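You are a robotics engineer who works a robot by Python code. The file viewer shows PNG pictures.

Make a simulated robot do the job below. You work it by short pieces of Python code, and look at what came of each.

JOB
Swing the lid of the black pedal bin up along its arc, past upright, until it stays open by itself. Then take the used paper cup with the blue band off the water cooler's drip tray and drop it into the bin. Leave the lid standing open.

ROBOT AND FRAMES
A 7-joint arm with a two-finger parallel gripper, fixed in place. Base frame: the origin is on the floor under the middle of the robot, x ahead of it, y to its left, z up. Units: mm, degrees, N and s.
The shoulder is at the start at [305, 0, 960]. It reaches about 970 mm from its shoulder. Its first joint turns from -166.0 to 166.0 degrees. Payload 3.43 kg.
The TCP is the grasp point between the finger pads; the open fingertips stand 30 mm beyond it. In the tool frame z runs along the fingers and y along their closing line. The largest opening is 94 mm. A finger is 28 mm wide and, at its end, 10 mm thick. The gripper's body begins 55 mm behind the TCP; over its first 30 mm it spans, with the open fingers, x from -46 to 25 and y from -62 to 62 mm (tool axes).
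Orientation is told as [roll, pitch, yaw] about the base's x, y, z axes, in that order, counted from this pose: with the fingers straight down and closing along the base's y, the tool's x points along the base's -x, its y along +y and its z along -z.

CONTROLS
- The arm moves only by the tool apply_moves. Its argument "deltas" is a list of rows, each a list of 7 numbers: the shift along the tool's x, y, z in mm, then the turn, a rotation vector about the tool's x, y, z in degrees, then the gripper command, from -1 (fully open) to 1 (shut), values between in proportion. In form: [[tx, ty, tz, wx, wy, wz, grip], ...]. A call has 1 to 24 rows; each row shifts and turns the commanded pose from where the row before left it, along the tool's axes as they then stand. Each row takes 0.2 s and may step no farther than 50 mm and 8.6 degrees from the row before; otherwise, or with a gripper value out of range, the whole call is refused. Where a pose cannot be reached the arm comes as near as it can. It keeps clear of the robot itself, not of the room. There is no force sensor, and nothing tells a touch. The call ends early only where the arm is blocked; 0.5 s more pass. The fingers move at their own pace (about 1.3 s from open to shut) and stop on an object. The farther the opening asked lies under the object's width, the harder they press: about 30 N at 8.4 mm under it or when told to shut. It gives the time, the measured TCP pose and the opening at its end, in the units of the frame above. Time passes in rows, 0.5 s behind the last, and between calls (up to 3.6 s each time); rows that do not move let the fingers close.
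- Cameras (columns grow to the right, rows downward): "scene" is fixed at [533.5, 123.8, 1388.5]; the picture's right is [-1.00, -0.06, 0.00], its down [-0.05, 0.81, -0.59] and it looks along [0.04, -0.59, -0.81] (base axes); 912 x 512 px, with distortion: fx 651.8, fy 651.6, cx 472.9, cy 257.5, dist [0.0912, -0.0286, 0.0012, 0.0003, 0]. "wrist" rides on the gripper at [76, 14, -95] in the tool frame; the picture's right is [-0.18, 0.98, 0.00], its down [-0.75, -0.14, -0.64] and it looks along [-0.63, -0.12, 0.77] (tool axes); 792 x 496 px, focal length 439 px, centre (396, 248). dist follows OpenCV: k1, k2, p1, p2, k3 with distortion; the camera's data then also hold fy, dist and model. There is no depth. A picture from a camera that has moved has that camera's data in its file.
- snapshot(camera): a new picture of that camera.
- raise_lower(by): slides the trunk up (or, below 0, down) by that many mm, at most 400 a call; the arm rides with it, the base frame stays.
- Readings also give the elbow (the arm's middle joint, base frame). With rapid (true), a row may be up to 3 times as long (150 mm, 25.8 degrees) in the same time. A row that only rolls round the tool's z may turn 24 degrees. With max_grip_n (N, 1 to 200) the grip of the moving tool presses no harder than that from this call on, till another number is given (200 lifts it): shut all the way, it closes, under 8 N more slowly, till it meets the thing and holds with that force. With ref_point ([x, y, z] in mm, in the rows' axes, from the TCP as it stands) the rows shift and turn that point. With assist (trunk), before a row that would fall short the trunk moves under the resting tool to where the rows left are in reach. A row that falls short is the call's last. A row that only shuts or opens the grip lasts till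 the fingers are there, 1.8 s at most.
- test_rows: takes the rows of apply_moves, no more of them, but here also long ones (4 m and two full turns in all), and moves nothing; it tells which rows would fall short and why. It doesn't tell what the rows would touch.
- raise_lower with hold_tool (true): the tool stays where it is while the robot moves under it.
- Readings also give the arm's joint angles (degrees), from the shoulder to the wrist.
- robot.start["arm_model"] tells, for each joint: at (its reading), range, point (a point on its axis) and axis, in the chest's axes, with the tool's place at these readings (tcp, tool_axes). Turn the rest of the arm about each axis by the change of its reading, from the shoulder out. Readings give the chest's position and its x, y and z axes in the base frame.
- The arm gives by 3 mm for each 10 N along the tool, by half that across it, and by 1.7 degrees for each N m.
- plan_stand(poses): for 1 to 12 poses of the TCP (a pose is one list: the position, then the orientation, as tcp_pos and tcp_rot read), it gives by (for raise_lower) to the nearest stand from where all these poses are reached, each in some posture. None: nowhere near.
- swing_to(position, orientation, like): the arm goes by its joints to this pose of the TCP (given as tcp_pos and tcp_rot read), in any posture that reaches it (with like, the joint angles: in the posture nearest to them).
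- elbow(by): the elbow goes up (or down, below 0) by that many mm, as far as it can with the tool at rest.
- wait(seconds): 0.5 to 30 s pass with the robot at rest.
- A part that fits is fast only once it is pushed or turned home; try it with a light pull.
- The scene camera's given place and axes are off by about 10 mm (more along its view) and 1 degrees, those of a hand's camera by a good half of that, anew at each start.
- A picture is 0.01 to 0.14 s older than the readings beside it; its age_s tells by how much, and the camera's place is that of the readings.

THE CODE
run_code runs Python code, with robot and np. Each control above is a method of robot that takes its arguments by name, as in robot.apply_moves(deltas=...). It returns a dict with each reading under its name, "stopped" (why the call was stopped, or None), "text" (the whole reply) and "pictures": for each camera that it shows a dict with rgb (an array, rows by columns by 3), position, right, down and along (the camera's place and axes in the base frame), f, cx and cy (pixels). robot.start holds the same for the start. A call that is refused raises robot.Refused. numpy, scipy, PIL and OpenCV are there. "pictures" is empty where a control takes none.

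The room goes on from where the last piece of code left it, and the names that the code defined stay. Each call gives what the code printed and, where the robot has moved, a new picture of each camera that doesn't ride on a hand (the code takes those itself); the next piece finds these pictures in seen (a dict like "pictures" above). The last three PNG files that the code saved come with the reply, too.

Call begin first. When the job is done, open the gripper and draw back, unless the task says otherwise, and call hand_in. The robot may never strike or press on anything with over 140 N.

Request:
begin()

```text
The code runs in /workdir/runs/start0.
time_s: 0.0
tcp_pos: [330.5, -476.2, 953.6]
tcp_rot: [0.0, 0.1, 0.0]
opening: 94.1
joint angles: [34.4, 107.5, 74.8, 106.9, 68.6, 98.7, 34.7]
elbow: [600.1, -247.0, 1090.0]
trunk travel left (down, up): [-75.0, 415.0]
chest position: [306.4, -1.6, 958.6]
chest axes: [[1.0, -0.0002, -0.0013], [0.0002, 1.0, 0.0007], [0.0013, -0.0007, 1.0]]
at 0 s; pictures: scene
```

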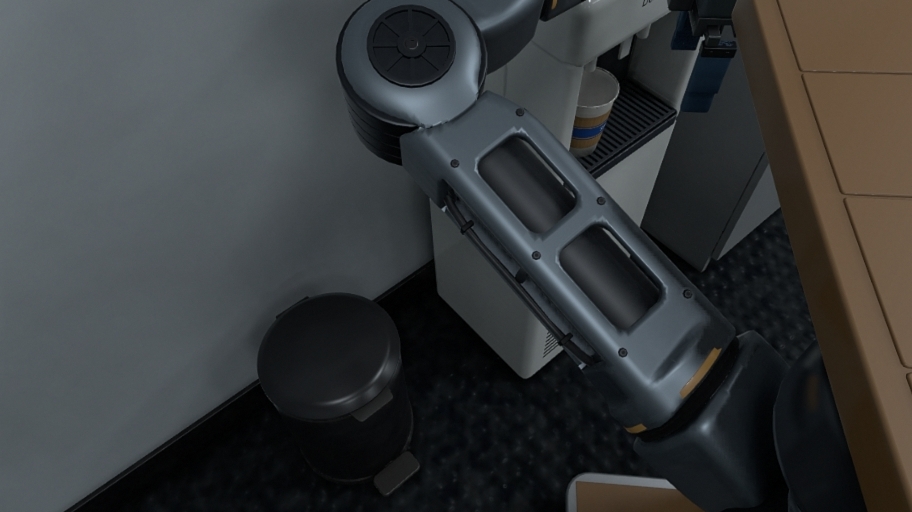

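```python
import json
from PIL import Image
for k,v in robot.start.items():
    if k!='pictures': print(k, v)
for k,v in robot.start['pictures'].items():
    print(k,{a:b for a,b in v.items() if a!='rgb'})
r=robot.snapshot(camera='wrist')
print(r['text'])
p=r['pictures']['wrist']
print({a:b for a,b in p.items() if a!='rgb'})
Image.fromarray(p['rgb']).save('w.png')
im=Image.fromarray(robot.start['pictures']['scene']['rgb'])
im=im.point(lambda x:int(255*(x/255)**0.6)).resize((1824,1024),Image.LANCZOS); im.save('s.png')
```

```text
stopped None
text time_s: 0.0
tcp_pos: [330.5, -476.2, 953.6]
tcp_rot: [0.0, 0.1, 0.0]
opening: 94.1
joint angles: [34.4, 107.5, 74.8, 106.9, 68.6, 98.7, 34.7]
elbow: [600.1, -247.0, 1090.0]
trunk travel left (down, up): [-75.0, 415.0]
chest position: [306.4, -1.6, 958.6]
chest axes: [[1.0, -0.0002, -0.0013], [0.0002, 1.0, 0.0007], [0.0013, -0.0007, 1.0]]
time_s 0.0
tcp_pos [330.5, -476.2, 953.6]
tcp_rot [0.0, 0.1, 0.0]
opening 94.1
joint angles [34.4, 107.5, 74.8, 106.9, 68.6, 98.7, 34.7]
elbow [600.1, -247.0, 1090.0]
trunk travel left (down, up) [-75.0, 415.0]
chest position [306.4, -1.6, 958.6]
chest axes [[1.0, -0.0002, -0.0013], [0.0002, 1.0, 0.0007], [0.0013, -0.0007, 1.0]]
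arm_model {'at': [34.39, 107.53, 74.76, 106.93, 68.58, 98.74, 34.69], 'range': [[-164.0, 164.0], [-84.0, 124.0], [-147.0, 147.0], [2.0, 147.0], [-164.0, 164.0], [-115.0, 115.0], [-172.0, 172.0]], 'point': [[-1.4, 0.8, 101.3], [-1.3, 0.7, 1.3], [93.8, -64.4, 37.8], [291.7, -245.5, 132.9], [221.2, -338.4, 164.4], [23.6, -474.9, 201.2], [23.7, -475.0, 131.2]], 'axis': [[0.0013, -0.0007, -1.0], [-0.5649, -0.8252, -0.0002], [0.7864, -0.5384, 0.3026], [0.0925, -0.3817, -0.9196], [-0.8132, -0.5619, 0.1515], [0.5687, -0.8226, 0.0014], [0.0013, -0.0009, -1.0]], 'slides': [False, False, False, False, False, False, False], 'tcp': [23.9, -475.1, -3.8], 'tool_axes': [[-1.0, 0.0006, -0.0013], [0.0006, 1.0, -0.0009], [0.0013, -0.0009, -1.0]]}
scene {'position': array([ 533.5,  123.8, 1388.5]), 'right': array([-0.9981, -0.0617,  0.    ]), 'down': array([-0.0498,  0.8054, -0.5906]), 'along': array([ 0.0364, -0.5895, -0.8069]), 'f': 651.8, 'cx': 472.9, 'cy': 257.5, 'fy': 651.6, 'dist': array([ 0.0912, -0.0286,  0.0012,  0.0003,  0.    ]), 'model': 'radial', 'age_s': 0.054}
wrist {'position': array([ 255.3, -462. , 1047.4]), 'right': array([0.1843, 0.9829, 0.0017]), 'down': array([ 0.7542, -0.1425,  0.6409]), 'along': array([ 0.6302, -0.1169, -0.7676]), 'f': 438.6, 'cx': 396.0, 'cy': 248.0, 'age_s': 0.019}
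taken
{'position': array([ 255.3, -462. , 1047.4]), 'right': array([0.1843, 0.9829, 0.0017]), 'down': array([ 0.7542, -0.1425,  0.6409]), 'along': array([ 0.6302, -0.1169, -0.7676]), 'f': 438.6, 'cx': 396.0, 'cy': 248.0, 'age_s': 0.019}
at 0 s; pictures: w.png, s.png
```

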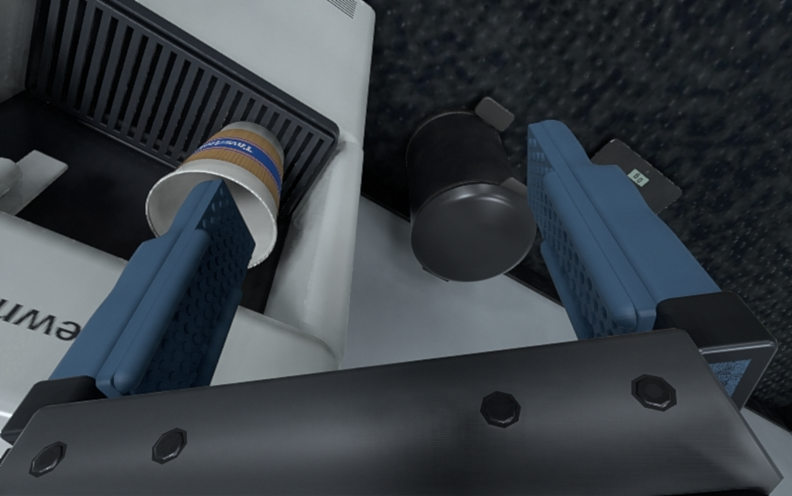

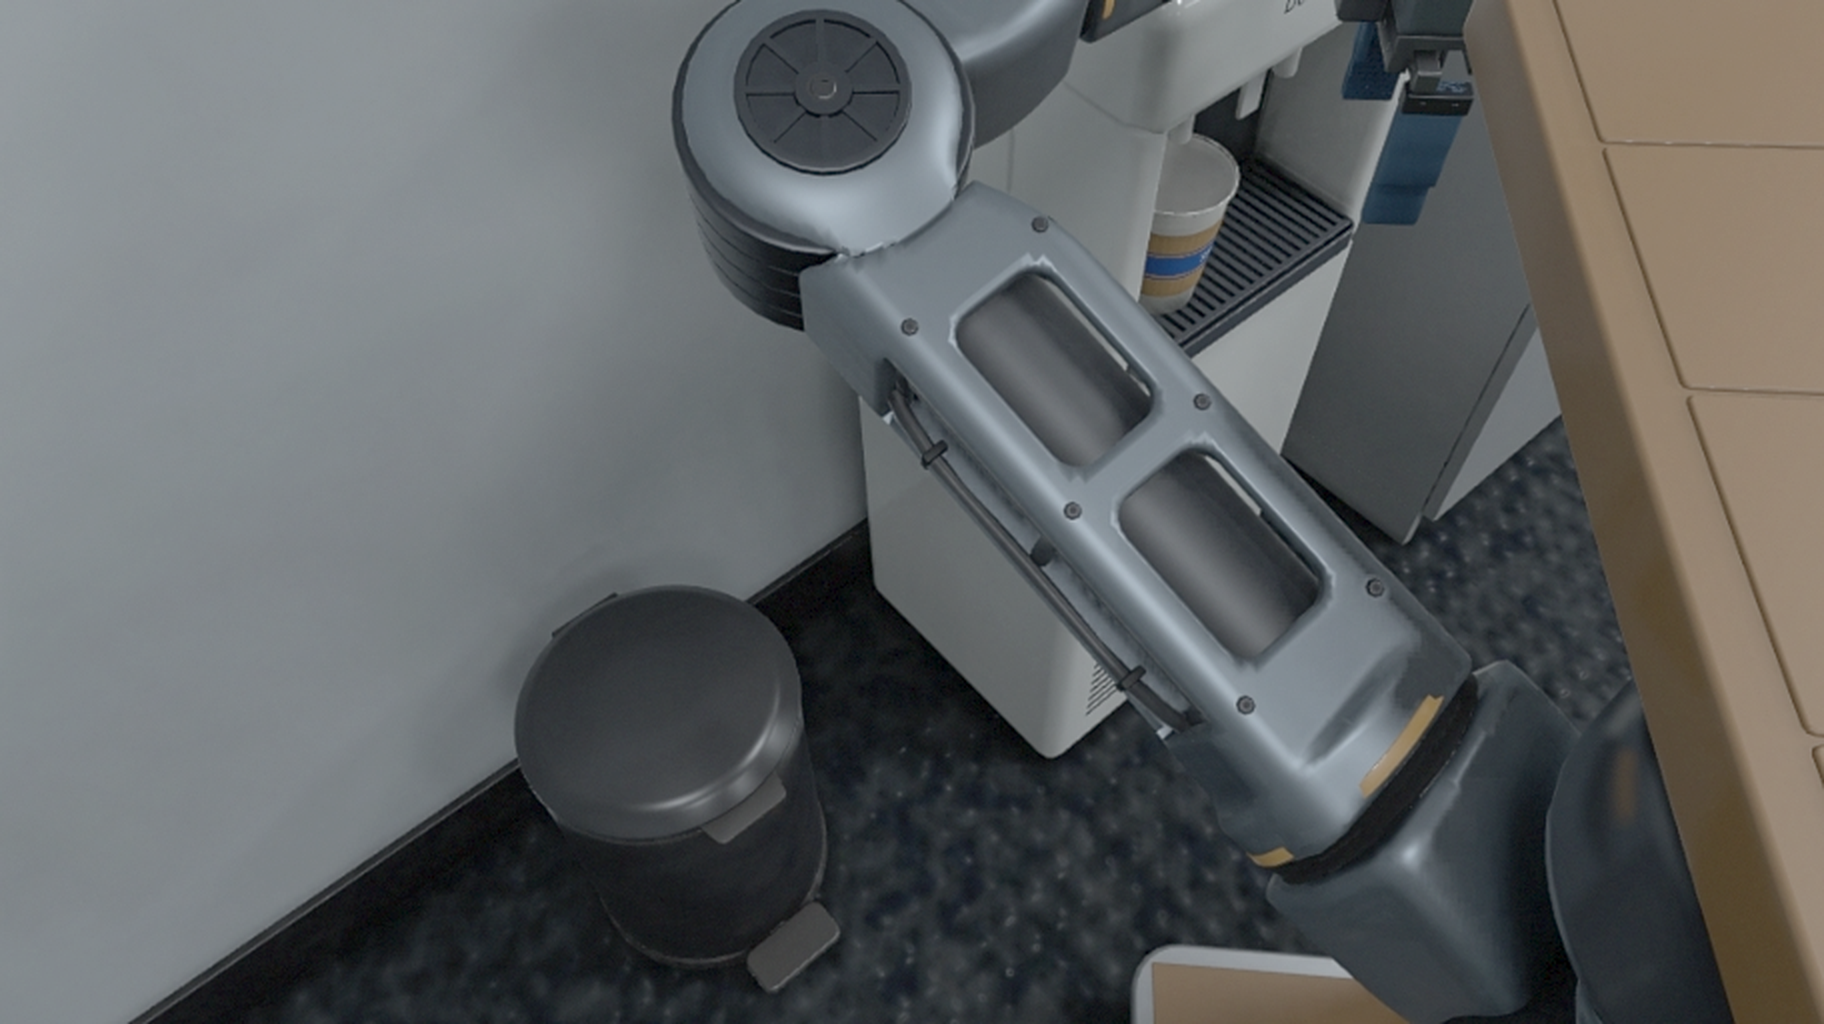

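```python
import cv2
from scipy.spatial.transform import Rotation as Rot
np.set_printoptions(precision=1,suppress=True)
def ray(p,uv):
    u,v=uv
    if 'dist' in p:
        K=np.array([[p['f'],0,p['cx']],[0,p['fy'],p['cy']],[0,0,1]])
        x,y=cv2.undistortPoints(np.array([[[u,v]]],float),K,np.array(p['dist']))[0,0]
    else:
        x,y=(u-p['cx'])/p['f'],(v-p['cy'])/p['f']
    d=x*np.array(p['right'])+y*np.array(p['down'])+np.array(p['along'])
    return np.array(p['position'],float),d/np.linalg.norm(d)
def proj(p,X):
    X=np.atleast_2d(np.array(X,float))-p['position']
    c=np.stack([X@p['right'],X@p['down'],X@p['along']],1)
    if 'dist' in p:
        K=np.array([[p['f'],0,p['cx']],[0,p['fy'],p['cy']],[0,0,1]])
        return cv2.projectPoints(c,np.zeros(3),np.zeros(3),K,np.array(p['dist']))[0][:,0]
    return np.stack([c[:,0]/c[:,2]*p['f']+p['cx'],c[:,1]/c[:,2]*p['f']+p['cy']],1)
def tri(*obs):
    A=np.zeros((3,3));b=np.zeros(3);rs=[]
    for p,uv in obs:
        o,d=ray(p,uv);M=np.eye(3)-np.outer(d,d);A+=M;b+=M@o;rs.append((o,M))
    X=np.linalg.solve(A,b)
    return X,[round(float(np.linalg.norm(M@(X-o))),1) for o,M in rs]
def onz(p,uv,z):
    o,d=ray(p,uv);return o+d*(z-o[2])/d[2]
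S0=robot.start['pictures']['scene'];W0=p
for n,a,b in [('pedal',(397,473),(495,113)),('tab',(373,405),(513,186)),('hinge',(292,308),(435,274)),('lidc',(329,350),(472,237)),('cuprim',(594,88),(212,218)),('traycorner',(586,177),(338,128))]:
    print(n,tri((S0,a),(W0,b)))
for n,a in [('cooler corner',(526,378)),('cooler back',(438,292)),('wall',(90,505)),('wall2',(400,310)),('cab',(703,270)),('base',(568,480))]:
    print(n,onz(S0,a,0))
```

```text
pedal (array([ 715.4, -306.6,   38.9]), [0.4, 0.4])
tab (array([ 732.3, -324.3,  333.3]), [0.2, 0.2])
hinge (array([ 907.7, -496.6,  356.5]), [2.2, 2.2])
lidc (array([ 821.2, -411.7,  357.9]), [0.2, 0.2])
cuprim (array([ 411.4, -623.1,  788.8]), [4.1, 4.1])
traycorner (array([ 408.7, -542.1,  688.1]), [1.3, 1.3])
cooler corner [ 452.  -552.9    0. ]
cooler back [ 677.9 -776.7   -0. ]
wall [1326.3 -228.6    0. ]
wall2 [ 767.2 -717.8    0. ]
cab [   2.2 -887.6    0. ]
base [ 362.1 -327.5    0. ]
at 0 s; pictures: none, as the robot has not moved
```

```python
R0=np.diag([-1.,1,-1])
def Rm(rpy): return Rot.from_euler('xyz',rpy,degrees=True).as_matrix()@R0
def rpy(R): return Rot.from_matrix(R@R0.T).as_euler('xyz',degrees=True)
ST={'pos':np.array(robot.start['tcp_pos']),'R':Rm(robot.start['tcp_rot']),'grip':-1.0}
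def upd(r,show=True):
    ST['pos']=np.array(r['tcp_pos']);ST['R']=Rm(r['tcp_rot']);ST['r']=r
    if show: print('t',r['time_s'],'pos',r['tcp_pos'],'rot',r['tcp_rot'],'open',r['opening'],'q',r['joint angles'],'elbow',r['elbow'],'stopped',r['stopped'])
def rows_for(wps,step=30,ang=6,grip=None,start=None):
    p0,Ra=(ST['pos'],ST['R']) if start is None else start
    g=ST['grip'] if grip is None else grip
    rows=[]
    for p1,Rb in wps:
        p1=np.array(p1,float)
        rv=Rot.from_matrix(Ra.T@Rb).as_rotvec()
        n=int(max(1,np.ceil(np.linalg.norm(p1-p0)/step),np.ceil(np.degrees(np.linalg.norm(rv))/ang)))
        Rc=Ra
        for i in range(n):
            rows.append([float(x) for x in Rc.T@(p1-p0)/n]+[float(x) for x in np.degrees(rv)/n]+[float(g)])
            Rc=Rc@Rot.from_rotvec(rv/n).as_matrix()
        p0,Ra=p1,Rb
    return rows
def test(wps,start=None):
    rows=rows_for(wps,step=50,ang=8.5,start=start)
    if len(rows)>24: rows=rows_for(wps,step=1000,ang=90,start=start)
    r=robot.test_rows(deltas=rows);print(r['text']);return r
def go(wps,step=30,ang=6,grip=None,**kw):
    rows=rows_for(wps,step,ang,grip)
    if grip is not None: ST['grip']=grip
    for i in range(0,len(rows),24):
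        r=robot.apply_moves(deltas=rows[i:i+24],**kw);upd(r)
        if r['stopped']: print(r['text']);break
    return r
def enh(rgb,g=0.6,s=1,box=None):
    im=Image.fromarray(rgb)
    if box: im=im.crop(box)
    im=im.point(lambda x:int(255*(x/255)**g))
    return im.resize((int(im.width*s),int(im.height*s)),Image.LANCZOS)
def snap(cam='wrist',fn=None,g=0.6,s=1.5):
    p=robot.snapshot(camera=cam)['pictures'][cam]
    enh(p['rgb'],g,s).save(fn or cam+'.png');return p
test([((330,-400,954),Rm([0,0,0])),((650,-230,800),Rm([0,0,-45])),((700,-290,600),Rm([0,0,-45]))])
```

```text
every row is in reach
at 0 s; pictures: scene
```

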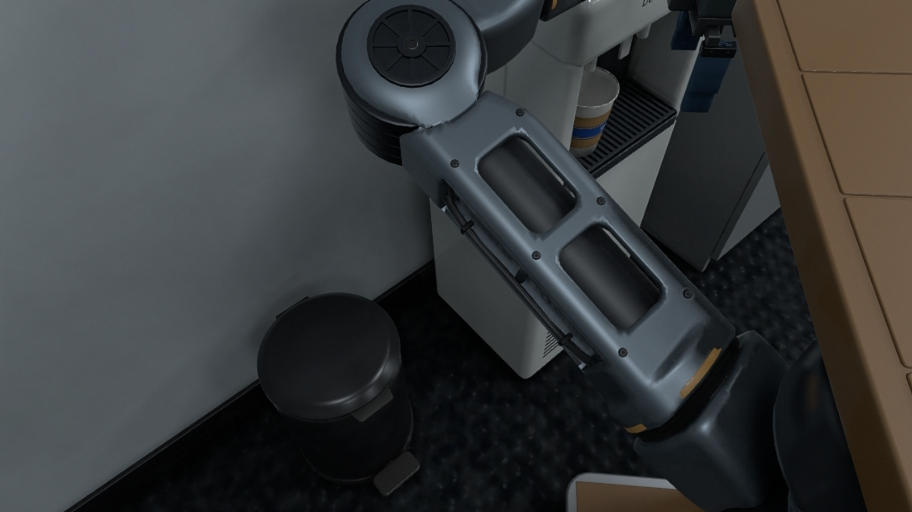

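```python
go([((350,-400,954),Rm([0,0,0])),((600,-250,820),Rm([0,0,-45]))])
W1=snap()
```

```text
t 3.9 pos [600.9, -245.8, 822.7] rot [0.0, -0.2, -44.8] open 94.1 q [-19.0, 92.0, 79.2, 130.7, 81.7, 96.9, 112.4] elbow [696.1, 95.7, 977.5] stopped None
at 4 s; pictures: scene, wrist.png
```

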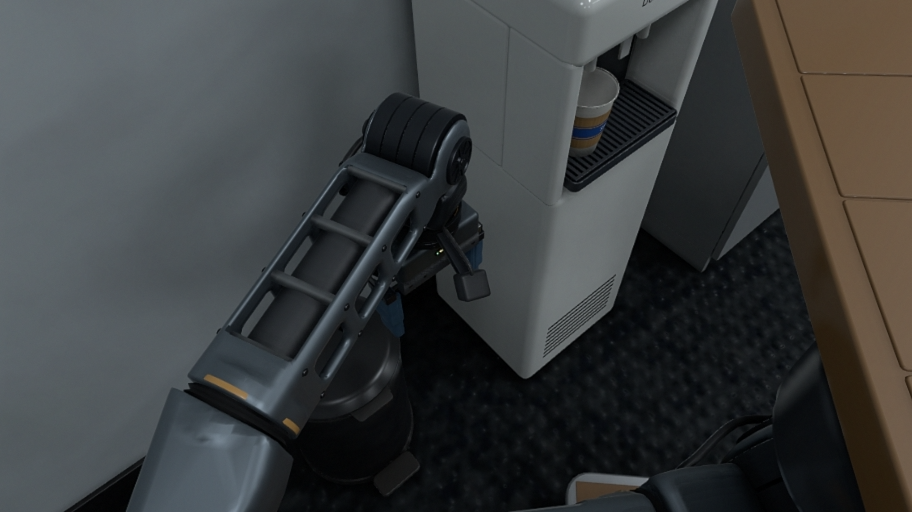

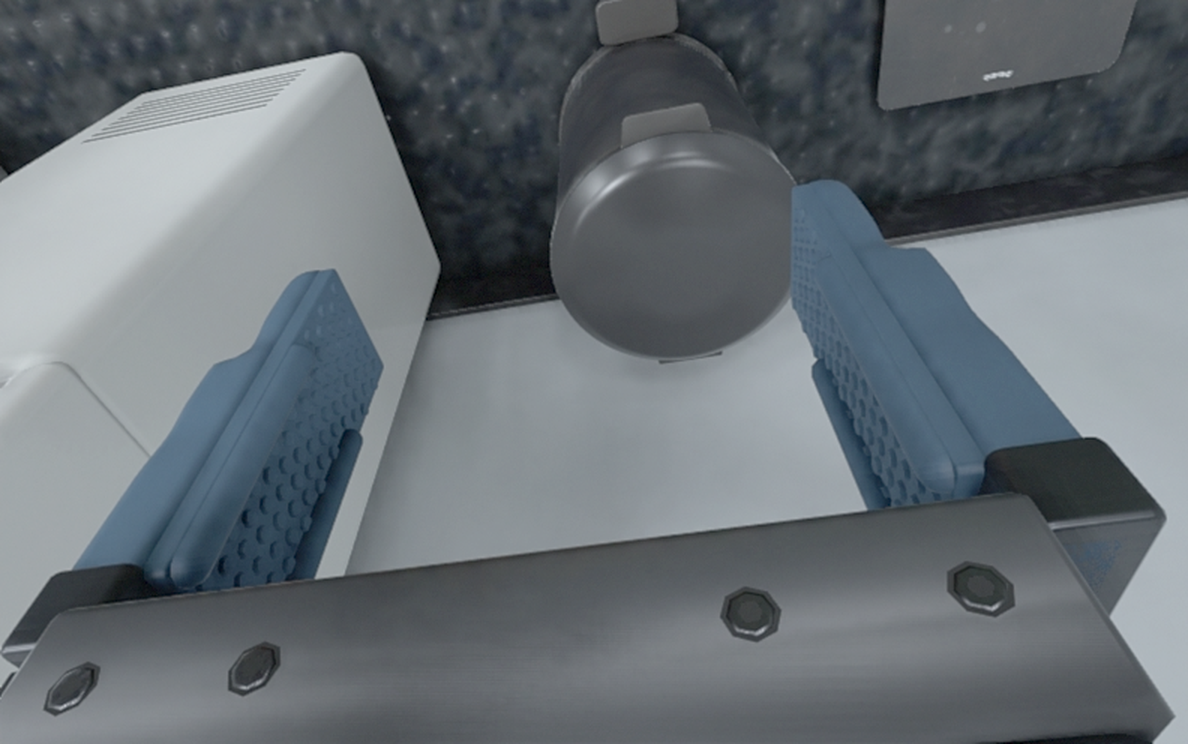

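```python
S1=seen['scene']
upd(robot.wait(seconds=0.5))
W1=snap()
go([((660,-250,540),Rm([0,0,-45]))])
upd(robot.wait(seconds=0.5))
W2=snap(fn='w2.png')
```

```text
t 4.4 pos [601.0, -245.9, 822.6] rot [-0.1, -0.2, -44.7] open 94.1 q [-19.0, 92.0, 79.2, 130.7, 81.7, 96.9, 112.4] elbow [696.1, 95.7, 977.5] stopped None
t 6.9 pos [659.4, -253.7, 536.8] rot [-0.1, 0.0, -45.3] open 94.1 q [-20.1, 72.4, 109.9, 113.1, 114.3, 79.7, 127.0] elbow [674.1, 97.1, 826.5] stopped None
t 7.4 pos [659.8, -253.3, 538.4] rot [0.0, 0.0, -45.3] open 94.1 q [-20.2, 72.5, 109.9, 113.1, 114.3, 79.6, 127.0] elbow [673.6, 97.4, 827.9] stopped None
at 7 s; pictures: scene, wrist.png, w2.png
```

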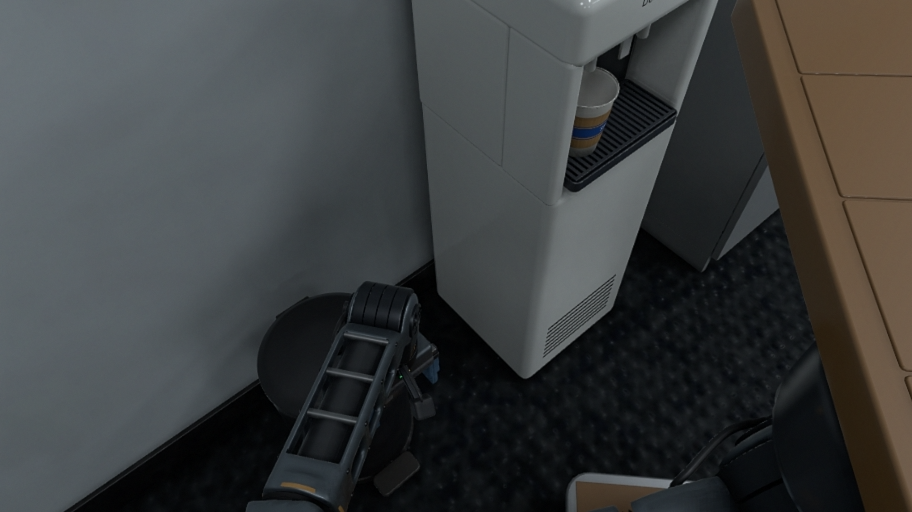

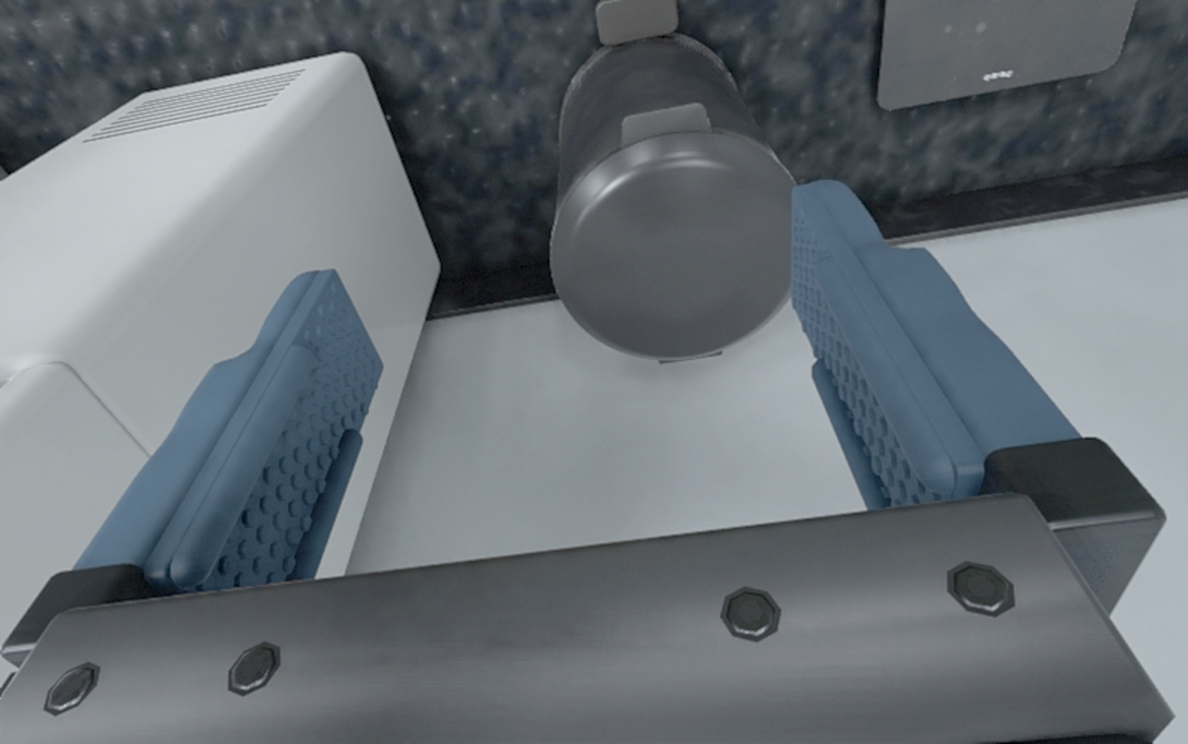

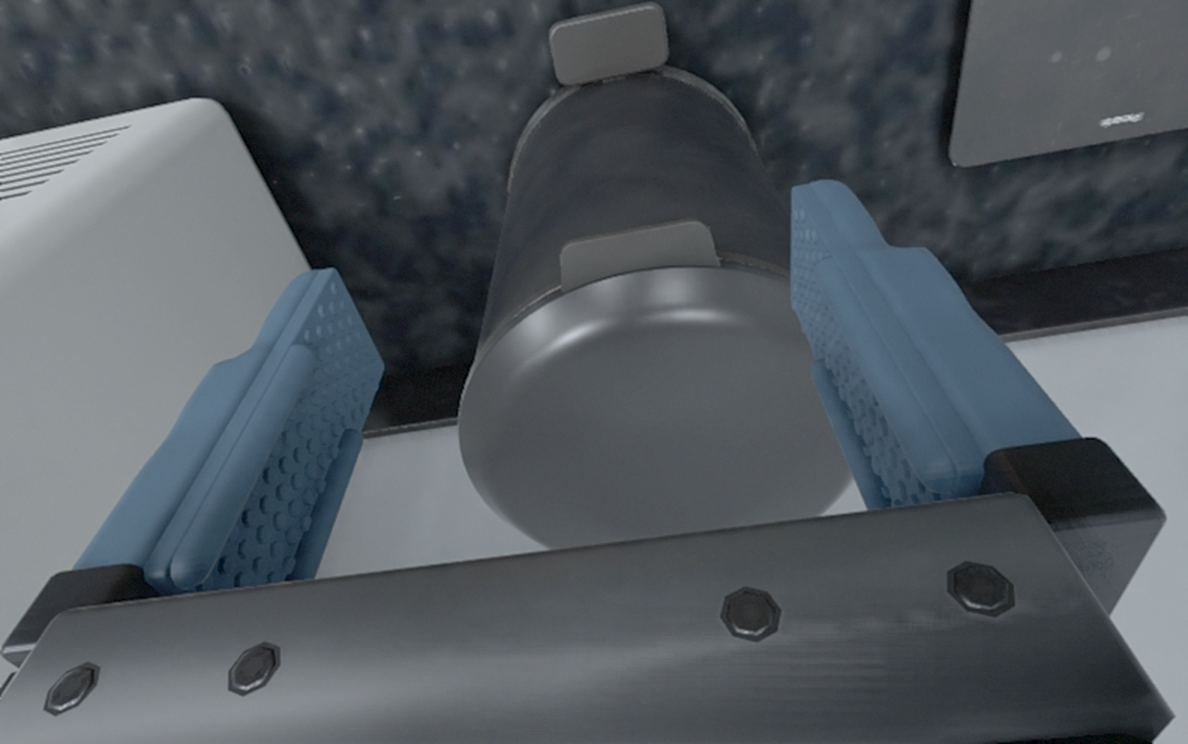

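```python
CM={'pos':ST['pos'].copy(),'R':ST['R'].copy()}
def go(wps,step=30,ang=6,grip=None,**kw):
    rows=rows_for(wps,step,ang,grip,start=(CM['pos'],CM['R']))
    if grip is not None: ST['grip']=grip
    for i in range(0,len(rows),24):
        r=robot.apply_moves(deltas=rows[i:i+24],**kw);upd(r)
        if r['stopped']:
            print(r['text']);CM['pos']=ST['pos'].copy();CM['R']=ST['R'].copy();return r
    CM['pos']=np.array(wps[-1][0],float);CM['R']=wps[-1][1]
    return r
test([((770,-440,560),Rm([0,0,35]))])
go([((770,-440,560),Rm([0,0,35]))])
upd(robot.wait(seconds=0.5))
W3=snap(fn='w3.png')
```

```text
every row is in reach
t 11.2 pos [770.8, -440.3, 557.8] rot [0.2, -0.2, 35.1] open 94.1 q [9.3, 67.7, 86.6, 69.7, 112.2, 85.7, 65.6] elbow [664.4, -100.7, 810.0] stopped None
t 11.7 pos [770.9, -440.0, 557.8] rot [0.2, -0.2, 35.1] open 94.1 q [9.3, 67.7, 86.6, 69.7, 112.2, 85.7, 65.6] elbow [664.4, -100.7, 810.0] stopped None
at 12 s; pictures: scene, w3.png
```

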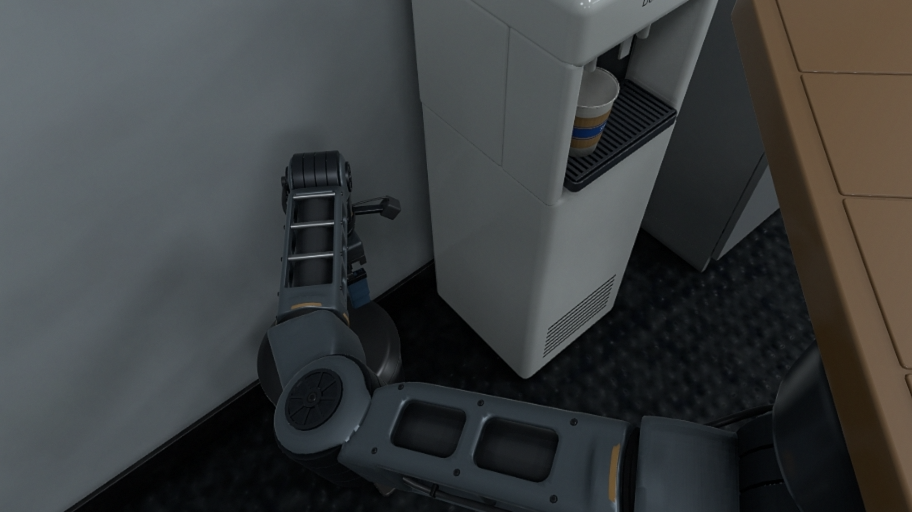

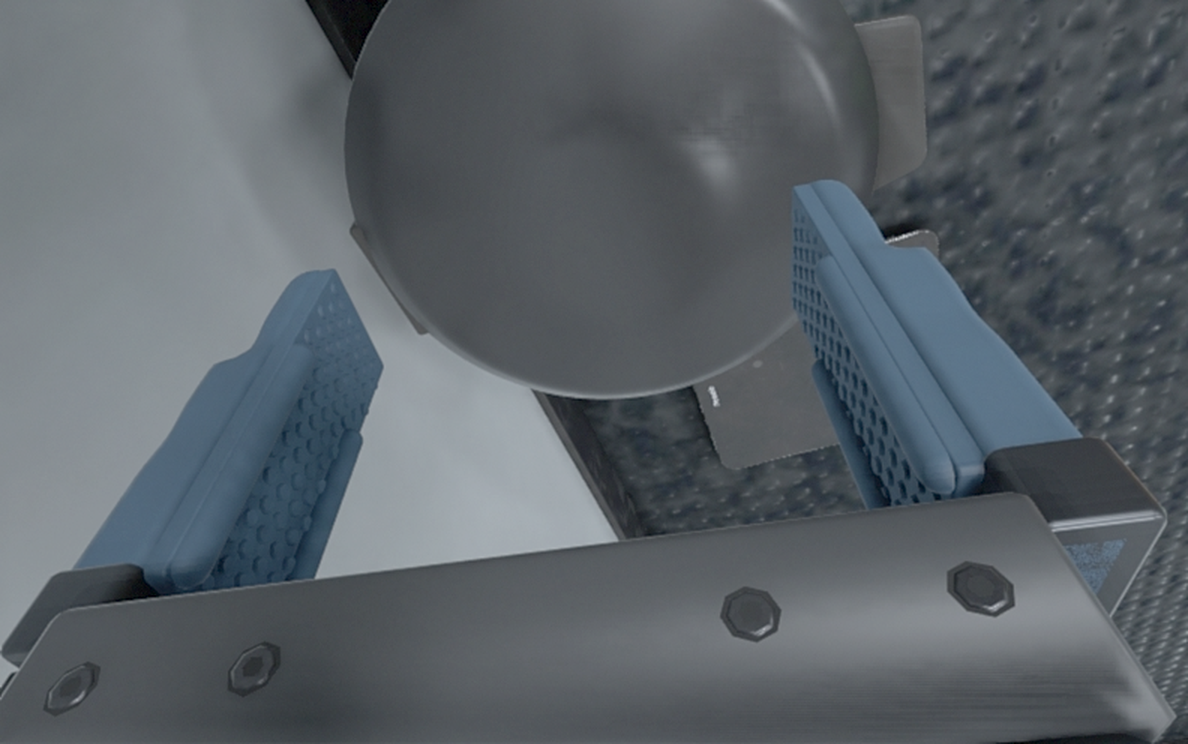

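```python
s=lambda u,v:(u/1.5,v/1.5)
# tab corners (extrapolated sharp)
print('tab A(cooler side)',tri((W1,s(622,116)),(W2,s(560,245)),(W3,s(920,14))))
print('tab B',tri((W1,s(704,102)),(W2,s(709,219)),(W3,s(928,163))))
print('tab A root',tri((W1,s(621,148)),(W2,s(562,291)),(W3,s(855,24))))
print('tab B root',tri((W1,s(711,130)),(W2,s(720,266)),(W3,s(875,190))))
print('hinge A',tri((W1,s(660,363)),(W3,s(350,229)),(S0,(308.5,297))))
print('hinge B',tri((W1,s(722,354)),(W3,s(419,334)),(S0,(276,316))))
print('hinge A',tri((W1,s(660,363)),(W3,s(350,229))))
print('hinge B',tri((W1,s(722,354)),(W3,s(419,334))))
# wall: skirting top line as intersection of planes
def plane(p,a,b):
    o,d1=ray(p,a);_,d2=ray(p,b);n=np.cross(d1,d2);n/=np.linalg.norm(n);return n,n@o
for z in (60,80,100):
    print(z,[onz(W1,s(*a),z) for a in [(428,320),(556,299),(900,245),(1187,196)]],[onz(W3,s(*a),z) for a in [(305,0),(352,80),(534,392),(618,540)]],[onz(S0,a,z) for a in [(65,511),(258,381),(375,299),(432,260)]])
enh(W3['rgb'],0.6,5,(200,120,330,250)).save('a.png')
enh(S0['rgb'],0.5,5,(240,270,440,500)).save('b.png')
```

```text
tab A(cooler side) (array([ 692.3, -326.8,  352. ]), [6.0, 1.2, 7.2])
tab B (array([ 741.4, -278.1,  351.6]), [5.8, 1.4, 5.4])
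tab A root (array([ 707. , -348.8,  352.4]), [5.6, 1.3, 6.5])
tab B root (array([ 761.6, -293. ,  353.3]), [5.8, 0.8, 5.9])
hinge A (array([ 877.5, -514.4,  367.4]), [5.1, 5.4, 1.0])
hinge B (array([ 925.4, -468.7,  367.5]), [6.1, 4.8, 1.3])
hinge A (array([ 876.1, -514. ,  369.8]), [5.2, 5.2])
hinge B (array([ 923.9, -468.1,  368.5]), [5.4, 5.4])
60 [array([ 687.5, -838.5,   60. ]), array([ 834.1, -688.5,   60. ]), array([1197.5, -322.5,   60. ]), array([1462.9,  -46.2,   60. ])] [array([ 894.1, -633.5,   60. ]), array([ 939.7, -587.4,   60. ]), array([1210.3, -316.1,   60. ]), array([1436.8,  -93.7,   60. ])] [array([1333.7, -201. ,   60. ]), array([1043.4, -482.7,   60. ]), array([ 821.1, -708.6,   60. ]), array([ 695.7, -832.6,   60. ])]
80 [array([ 684.5, -823.2,   80. ]), array([ 827.7, -676.7,   80. ]), array([1182.6, -319.3,   80. ]), array([1441.8,  -49.4,   80. ])] [array([ 887.5, -628.1,   80. ]), array([ 931.6, -583.6,   80. ]), array([1193. , -321.4,   80. ]), array([1411.9, -106.5,   80. ])] [array([1321.7, -196.1,   80. ]), array([1035.8, -473.5,   80. ]), array([ 816.8, -696.1,   80. ]), array([ 693.3, -818.2,   80. ])]
100 [array([ 681.5, -807.9,  100. ]), array([ 821.2, -664.9,  100. ]), array([1167.7, -316. ,  100. ]), array([1420.6,  -52.6,  100. ])] [array([ 880.9, -622.7,  100. ]), array([ 923.5, -579.7,  100. ]), array([1175.8, -326.7,  100. ]), array([1387. , -119.3,  100. ])] [array([1309.6, -191.2,  100. ]), array([1028.1, -464.4,  100. ]), array([ 812.4, -683.6,  100. ]), array([ 690.9, -803.8,  100. ])]
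at 12 s; pictures: a.png, b.png
```

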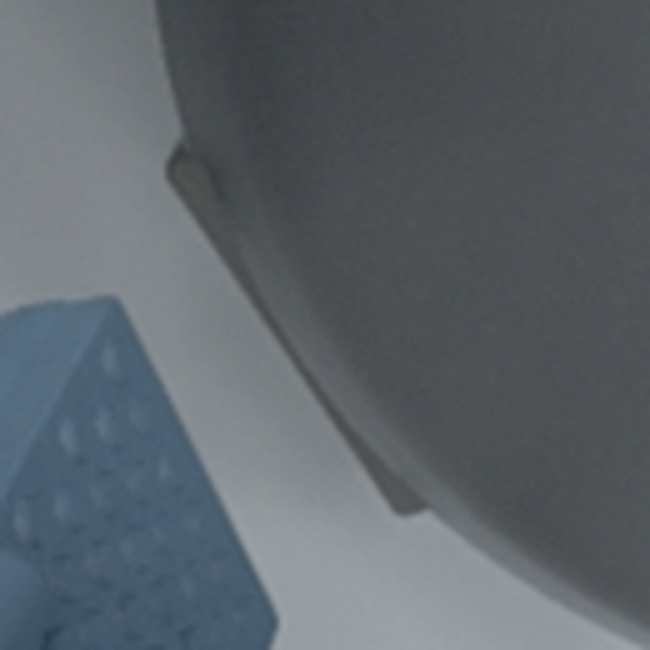

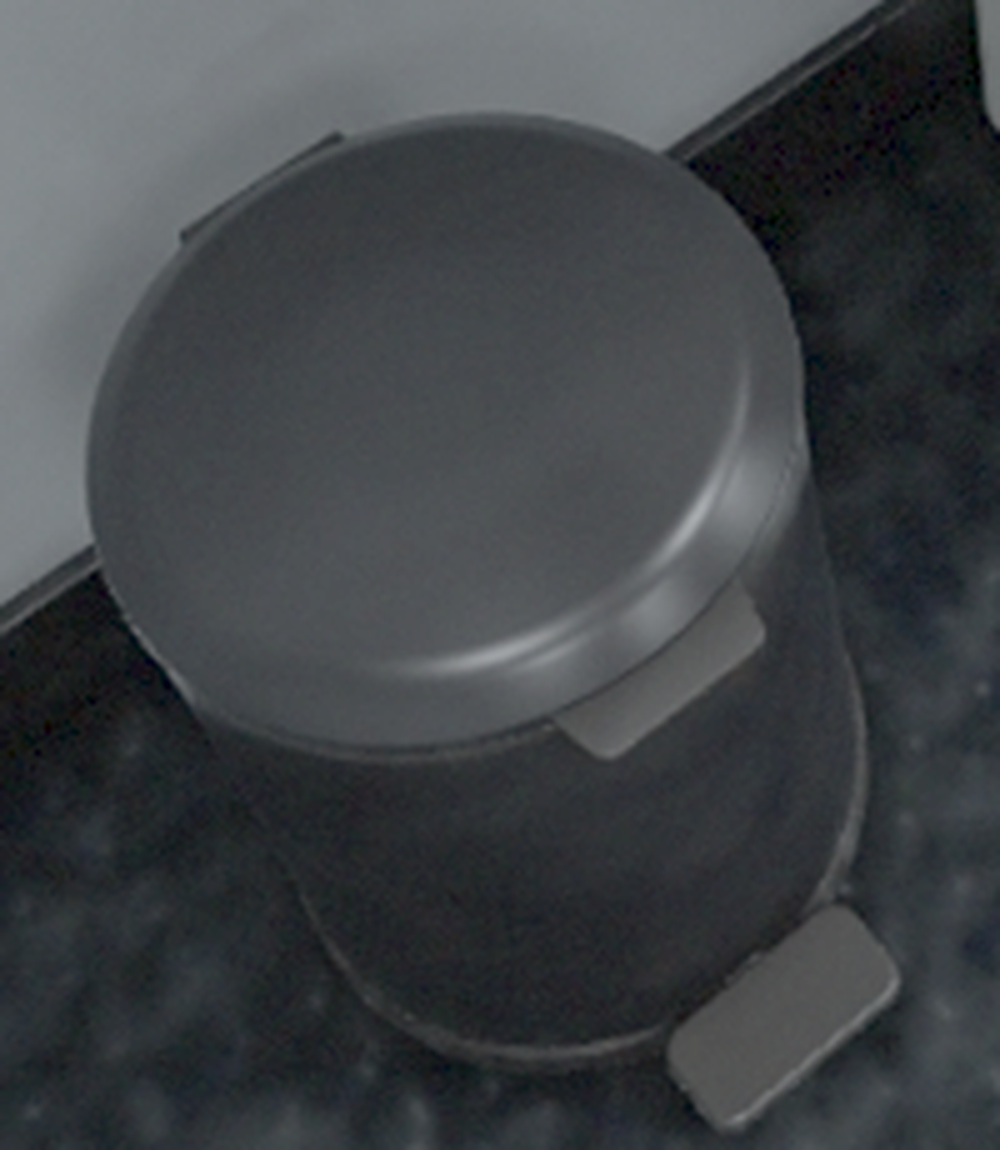

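```python
def rect(p,x0=200,x1=1500,y0=-900,y1=200,res=2.,z=0):
    xs=np.arange(x0,x1,res);ys=np.arange(y0,y1,res)
    X,Y=np.meshgrid(xs,ys);P=np.stack([X.ravel(),Y.ravel(),np.full(X.size,z)],1)
    uv=proj(p,P).reshape(X.shape+(2,)).astype(np.float32)
    dep=((P-p['position'])@p['along']).reshape(X.shape)
    uv[dep<50]=-10
    return cv2.remap(p['rgb'],uv[...,0],uv[...,1],cv2.INTER_LINEAR)
ims=[rect(p) for p in (S0,S1,W0,W1,W2,W3)]
M=np.vstack([np.hstack(ims[:3]),np.hstack(ims[3:])])
enh(M,0.5,1).save('a.png')
# finger tip check
def toolcam(p,pos,R):
    return R.T@(p['position']-pos),R.T@p['right'],R.T@p['down'],R.T@p['along']
print(toolcam(W3,ST['pos'],ST['R']))
for y in (-47,47):
    for x in (14,-14):
        print(x,y,proj(W3,ST['pos']+ST['R']@np.array([x,y,30]))*1.5)
```

```text
(array([ 77.2,  14.4, -95.2]), array([-0.2,  1. , -0. ]), array([-0.8, -0.1, -0.6]), array([-0.6, -0.1,  0.8]))
14 -47 [[369.1 261.7]]
-14 -47 [[414.9 360.2]]
14 47 [[810.6 186. ]]
-14 47 [[807.6 300.6]]
at 12 s; pictures: a.png
```

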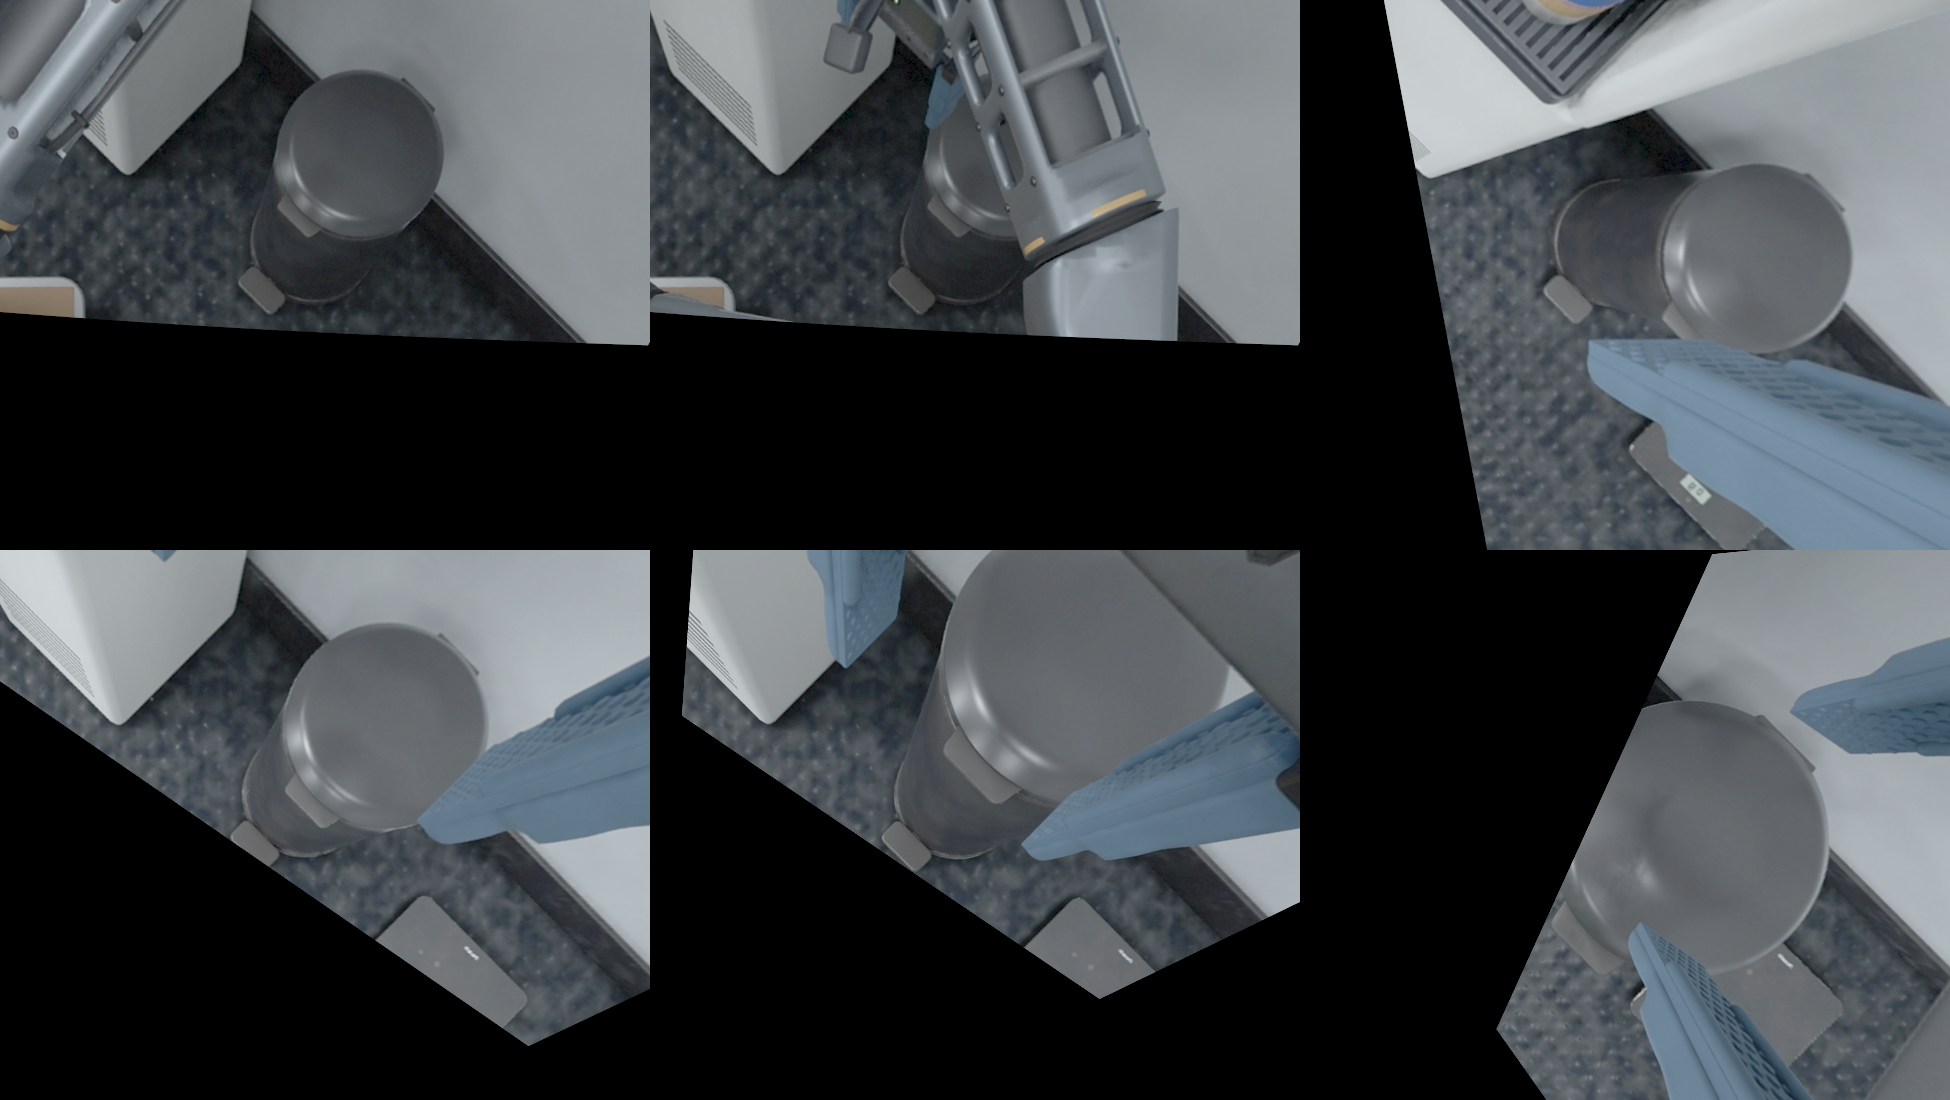

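```python
from scipy.optimize import least_squares
views={'S0':S0,'W0':W0,'W1':W1,'W2':W2,'W3':W3}
gr={k:cv2.cvtColor(rect(p),cv2.COLOR_RGB2GRAY).astype(np.float32) for k,p in views.items()}
gr={k:(cv2.GaussianBlur(g,(0,0),1.5),g) for k,g in gr.items()}
def valid(pt):
    return pt.min()>3 and pt.max()<75
matches=[]
keys=list(views);h=18;sr=14
for i,a in enumerate(keys):
  for b in keys[i+1:]:
    n=0
    for yy in range(h+sr,550-h-sr,20):
      for xx in range(h+sr,650-h-sr,20):
        X=np.array([200+2*xx,-900+2*yy,0.])
        if np.linalg.norm(X[:2]-[820,-410])<160: continue
        T=gr[a][0][yy-h:yy+h+1,xx-h:xx+h+1]
        if not valid(gr[a][1][yy-h:yy+h+1,xx-h:xx+h+1]) or T.std()<2: continue
        I=gr[b][0][yy-h-sr:yy+h+sr+1,xx-h-sr:xx+h+sr+1]
        c=cv2.matchTemplate(I,T,cv2.TM_CCOEFF_NORMED);_,mx,_,(u,v)=cv2.minMaxLoc(c)
        if mx<0.8 or u in(0,2*sr) or v in(0,2*sr): continue
        du=0.5*(c[v,u-1]-c[v,u+1])/(c[v,u-1]-2*mx+c[v,u+1]);dv=0.5*(c[v-1,u]-c[v+1,u])/(c[v-1,u]-2*mx+c[v+1,u])
        Y=X+2*np.array([u+du-sr,v+dv-sr,0])
        matches.append((a,proj(views[a],X)[0],b,proj(views[b],Y)[0],Y-X));n+=1
    if n: print(a,b,n,np.median([m[4] for m in matches[-n:]],0))
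def corr(p,c):
    q=dict(p);B=np.stack([p['right'],p['down'],p['along']],1)
    U,_,Vt=np.linalg.svd(B);B=U@Vt
    q['position']=p['position']+B@c[:3];B2=B@Rot.from_rotvec(np.radians(c[3:6])).as_matrix()
    q['right'],q['down'],q['along']=B2.T;return q
feats=[[('W1',s(622,116)),('W2',s(560,245)),('W3',s(920,14)),('S0',(240+770/5,270+633/5))],
[('W1',s(704,102)),('W2',s(709,219)),('W3',s(928,163)),('S0',(240+604/5,270+765/5))],
[('W1',s(621,148)),('W2',s(562,291)),('W3',s(855,24)),('S0',(240+738/5,270+581/5))],
[('W1',s(711,130)),('W2',s(720,266)),('W3',s(875,190)),('S0',(240+552/5,270+718/5))],
[('W1',s(660,363)),('W3',s(350,229)),('S0',(240+337/5,270+132/5))],
[('W1',s(722,354)),('W3',s(419,334)),('S0',(240+180/5,270+236/5))],
[('W1',s(998,75)),('W2',s(1121,120)),('W3',s(714,396))]]
def res(x):
    V={k:corr(p,x[6:12] if k[0]=='S' else x[:6]) for k,p in views.items()}
    r=list(x[:3]/4)+list(x[3:6]/0.5)+list(x[6:9]/8)+list(x[9:12]/0.8)
    for a,ua,b,ub,_ in matches[::2]:
        r+=list((onz(V[a],ua,0)-onz(V[b],ub,0))[:2]/3)
    for f in feats:
        X,_=tri(*[(V[k],uv) for k,uv in f])
        for k,uv in f: r+=list((proj(V[k],X)[0]-uv)/1.0)
    w=V['W3'];pos=np.array([770.9,-440.0,557.8]);R=Rm([0.2,-0.2,35.1])
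    for (sx,sy),uv in [((1,-1),(333,269)),((-1,-1),(384,367)),((1,1),(793,187)),((-1,1),(792,305))]:
        r+=list((proj(w,pos+R@np.array([sx*x[12],sy*x[13],x[14]]))[0]-s(*uv))/2)
    r+=[(x[12]-14)/1,(x[13]-47)/2,(x[14]-30)/1]
    return np.array(r)
sol=least_squares(res,np.r_[np.zeros(12),14,47,30],loss='soft_l1')
np.set_printoptions(precision=2);print(sol.x,np.sqrt(np.mean(sol.fun**2)))
CW,CS=sol.x[:6],sol.x[6:12]
V={k:corr(p,CS if k[0]=='S' else CW) for k,p in views.items()}
for f in feats: print(tri(*[(V[k],uv) for k,uv in f]))
```

```text
S0 W0 20 [-1.7 -3.3  0. ]
S0 W1 14 [-15.3   0.5   0. ]
S0 W2 11 [-12.5   3.4   0. ]
S0 W3 3 [-5.3 -0.2  0. ]
W0 W1 17 [-15.2   3.1   0. ]
W0 W2 15 [-11.6   6.3   0. ]
W0 W3 23 [9.6 5.1 0. ]
W1 W2 47 [4.  3.4 0. ]
W1 W3 6 [25.3  9.9  0. ]
W2 W3 1 [15.  18.5  0. ]
[  3.91  -0.73   2.83   0.38   0.48   0.85  -8.96  -6.95 -12.41  -0.7
   0.35  -0.5   14.06  48.21  30.23] 2.0217187937796046
(array([ 694.84, -318.87,  355.36]), [1.7, 0.3, 0.9, 1.3])
(array([ 743.58, -270.86,  354.74]), [0.7, 1.2, 0.7, 0.2])
(array([ 709.29, -340.07,  353.68]), [1.1, 0.4, 0.3, 1.0])
(array([ 763.5 , -285.63,  355.71]), [0.9, 0.9, 0.2, 0.1])
(array([ 884.94, -510.54,  352.9 ]), [1.1, 0.3, 0.8])
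(array([ 932.69, -462.68,  353.8 ]), [1.1, 1.0, 1.6])
(array([1143.96,  -85.42,   23.77]), [0.4, 0.6, 0.3])
at 12 s; pictures: none, as the robot has not moved
```

```python
np.set_printoptions(precision=1)
def snap(cam='wrist',fn=None,g=0.6,s=1.5):
    p=robot.snapshot(camera=cam)['pictures'][cam]
    enh(p['rgb'],g,s).save(fn or cam+'.png');return corr(p,CW if cam=='wrist' else CS)
U=np.array([0.703,-0.711,0]);U/=np.linalg.norm(U);Vv=np.array([-U[1],U[0],0]);Z=np.array([0,0,1.])
TAB=np.array([719.2,-294.9,0]);H=TAB+262*U
def B(s_,v,z): return H+s_*U+v*Vv+z*Z
def toB(X): d=np.array(X)-H;return np.array([d@U,d@Vv,d[2]])
def poseC(s_,z,al,v=0):
    R=Rm([0,-(90-al),-45.3]);return B(s_,v,z)-R@np.array([-14,0,30.]),R
for z in (70,80,90):
    print(z,[toB(onz(V['W1'],s(*a),z)) for a in [(428,320),(556,299),(900,245),(1187,196)]],[toB(onz(V['W3'],s(*a),z)) for a in [(305,0),(352,80),(534,392),(618,540)]],[toB(onz(V['S0'],a,z)) for a in [(65,511),(258,381),(375,299),(432,260)]])
def arc(th,r=250,al=None):
    if al is None: al=15+15*th/100
    return poseC(-r*np.cos(np.radians(th)),350+r*np.sin(np.radians(th)),al)
path=[((670,-260,560),Rm([0,0,-45.3])),poseC(-320,480,15),poseC(-320,335,15),poseC(-250,335,15)]+[arc(t) for t in range(10,111,20)]
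test(path)
print(path[1][0],path[2][0])
```

```text
70 [array([  85.5, -381.1,   70. ]), array([  85.4, -177.1,   70. ]), array([ 89.2, 331.8,  70. ]), array([ 85.7, 716.6,  70. ])] [array([  81.5, -113.8,   70. ]), array([ 81.2, -50.7,  70. ]), array([ 80.6, 321.3,  70. ]), array([ 83.3, 629.3,  70. ])] [array([ 80.9, 512. ,  70. ]), array([ 78.4, 110. ,  70. ]), array([  83.6, -204.9,   70. ]), array([  84.2, -380. ,   70. ])]
80 [array([  79.1, -377. ,   80. ]), array([  79. , -175.4,   80. ]), array([ 82.8, 327.5,  80. ]), array([ 79.3, 707.7,  80. ])] [array([  77.5, -114.2,   80. ]), array([ 77.2, -52.2,  80. ]), array([ 76.6, 313.4,  80. ]), array([ 79.3, 616. ,  80. ])] [array([ 75.1, 509.4,  80. ]), array([ 72.6, 110.5,  80. ]), array([  77.8, -202.1,   80. ]), array([  78.4, -375.9,   80. ])]
90 [array([  72.7, -372.9,   90. ]), array([  72.6, -173.7,   90. ]), array([ 76.3, 323.2,  90. ]), array([ 72.9, 698.9,  90. ])] [array([  73.5, -114.6,   90. ]), array([ 73.2, -53.7,  90. ]), array([ 72.6, 305.5,  90. ]), array([ 75.2, 602.8,  90. ])] [array([ 69.4, 506.9,  90. ]), array([ 66.9, 110.9,  90. ]), array([  72.1, -199.3,   90. ]), array([  72.6, -371.8,   90. ])]
would fall short: row 2, 3, 4, 5, 6, 7, 8, 9 (row 2: joint 5 at its end (1 is at the shoulder); short by 47.0 mm and 38.0 degrees; another posture of the arm reaches the last pose; with assist the robot looks for a place from which the rows are in reach)
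[ 655.5 -230.5  474.2] [ 655.5 -230.5  329.2]
at 12 s; pictures: scene
```

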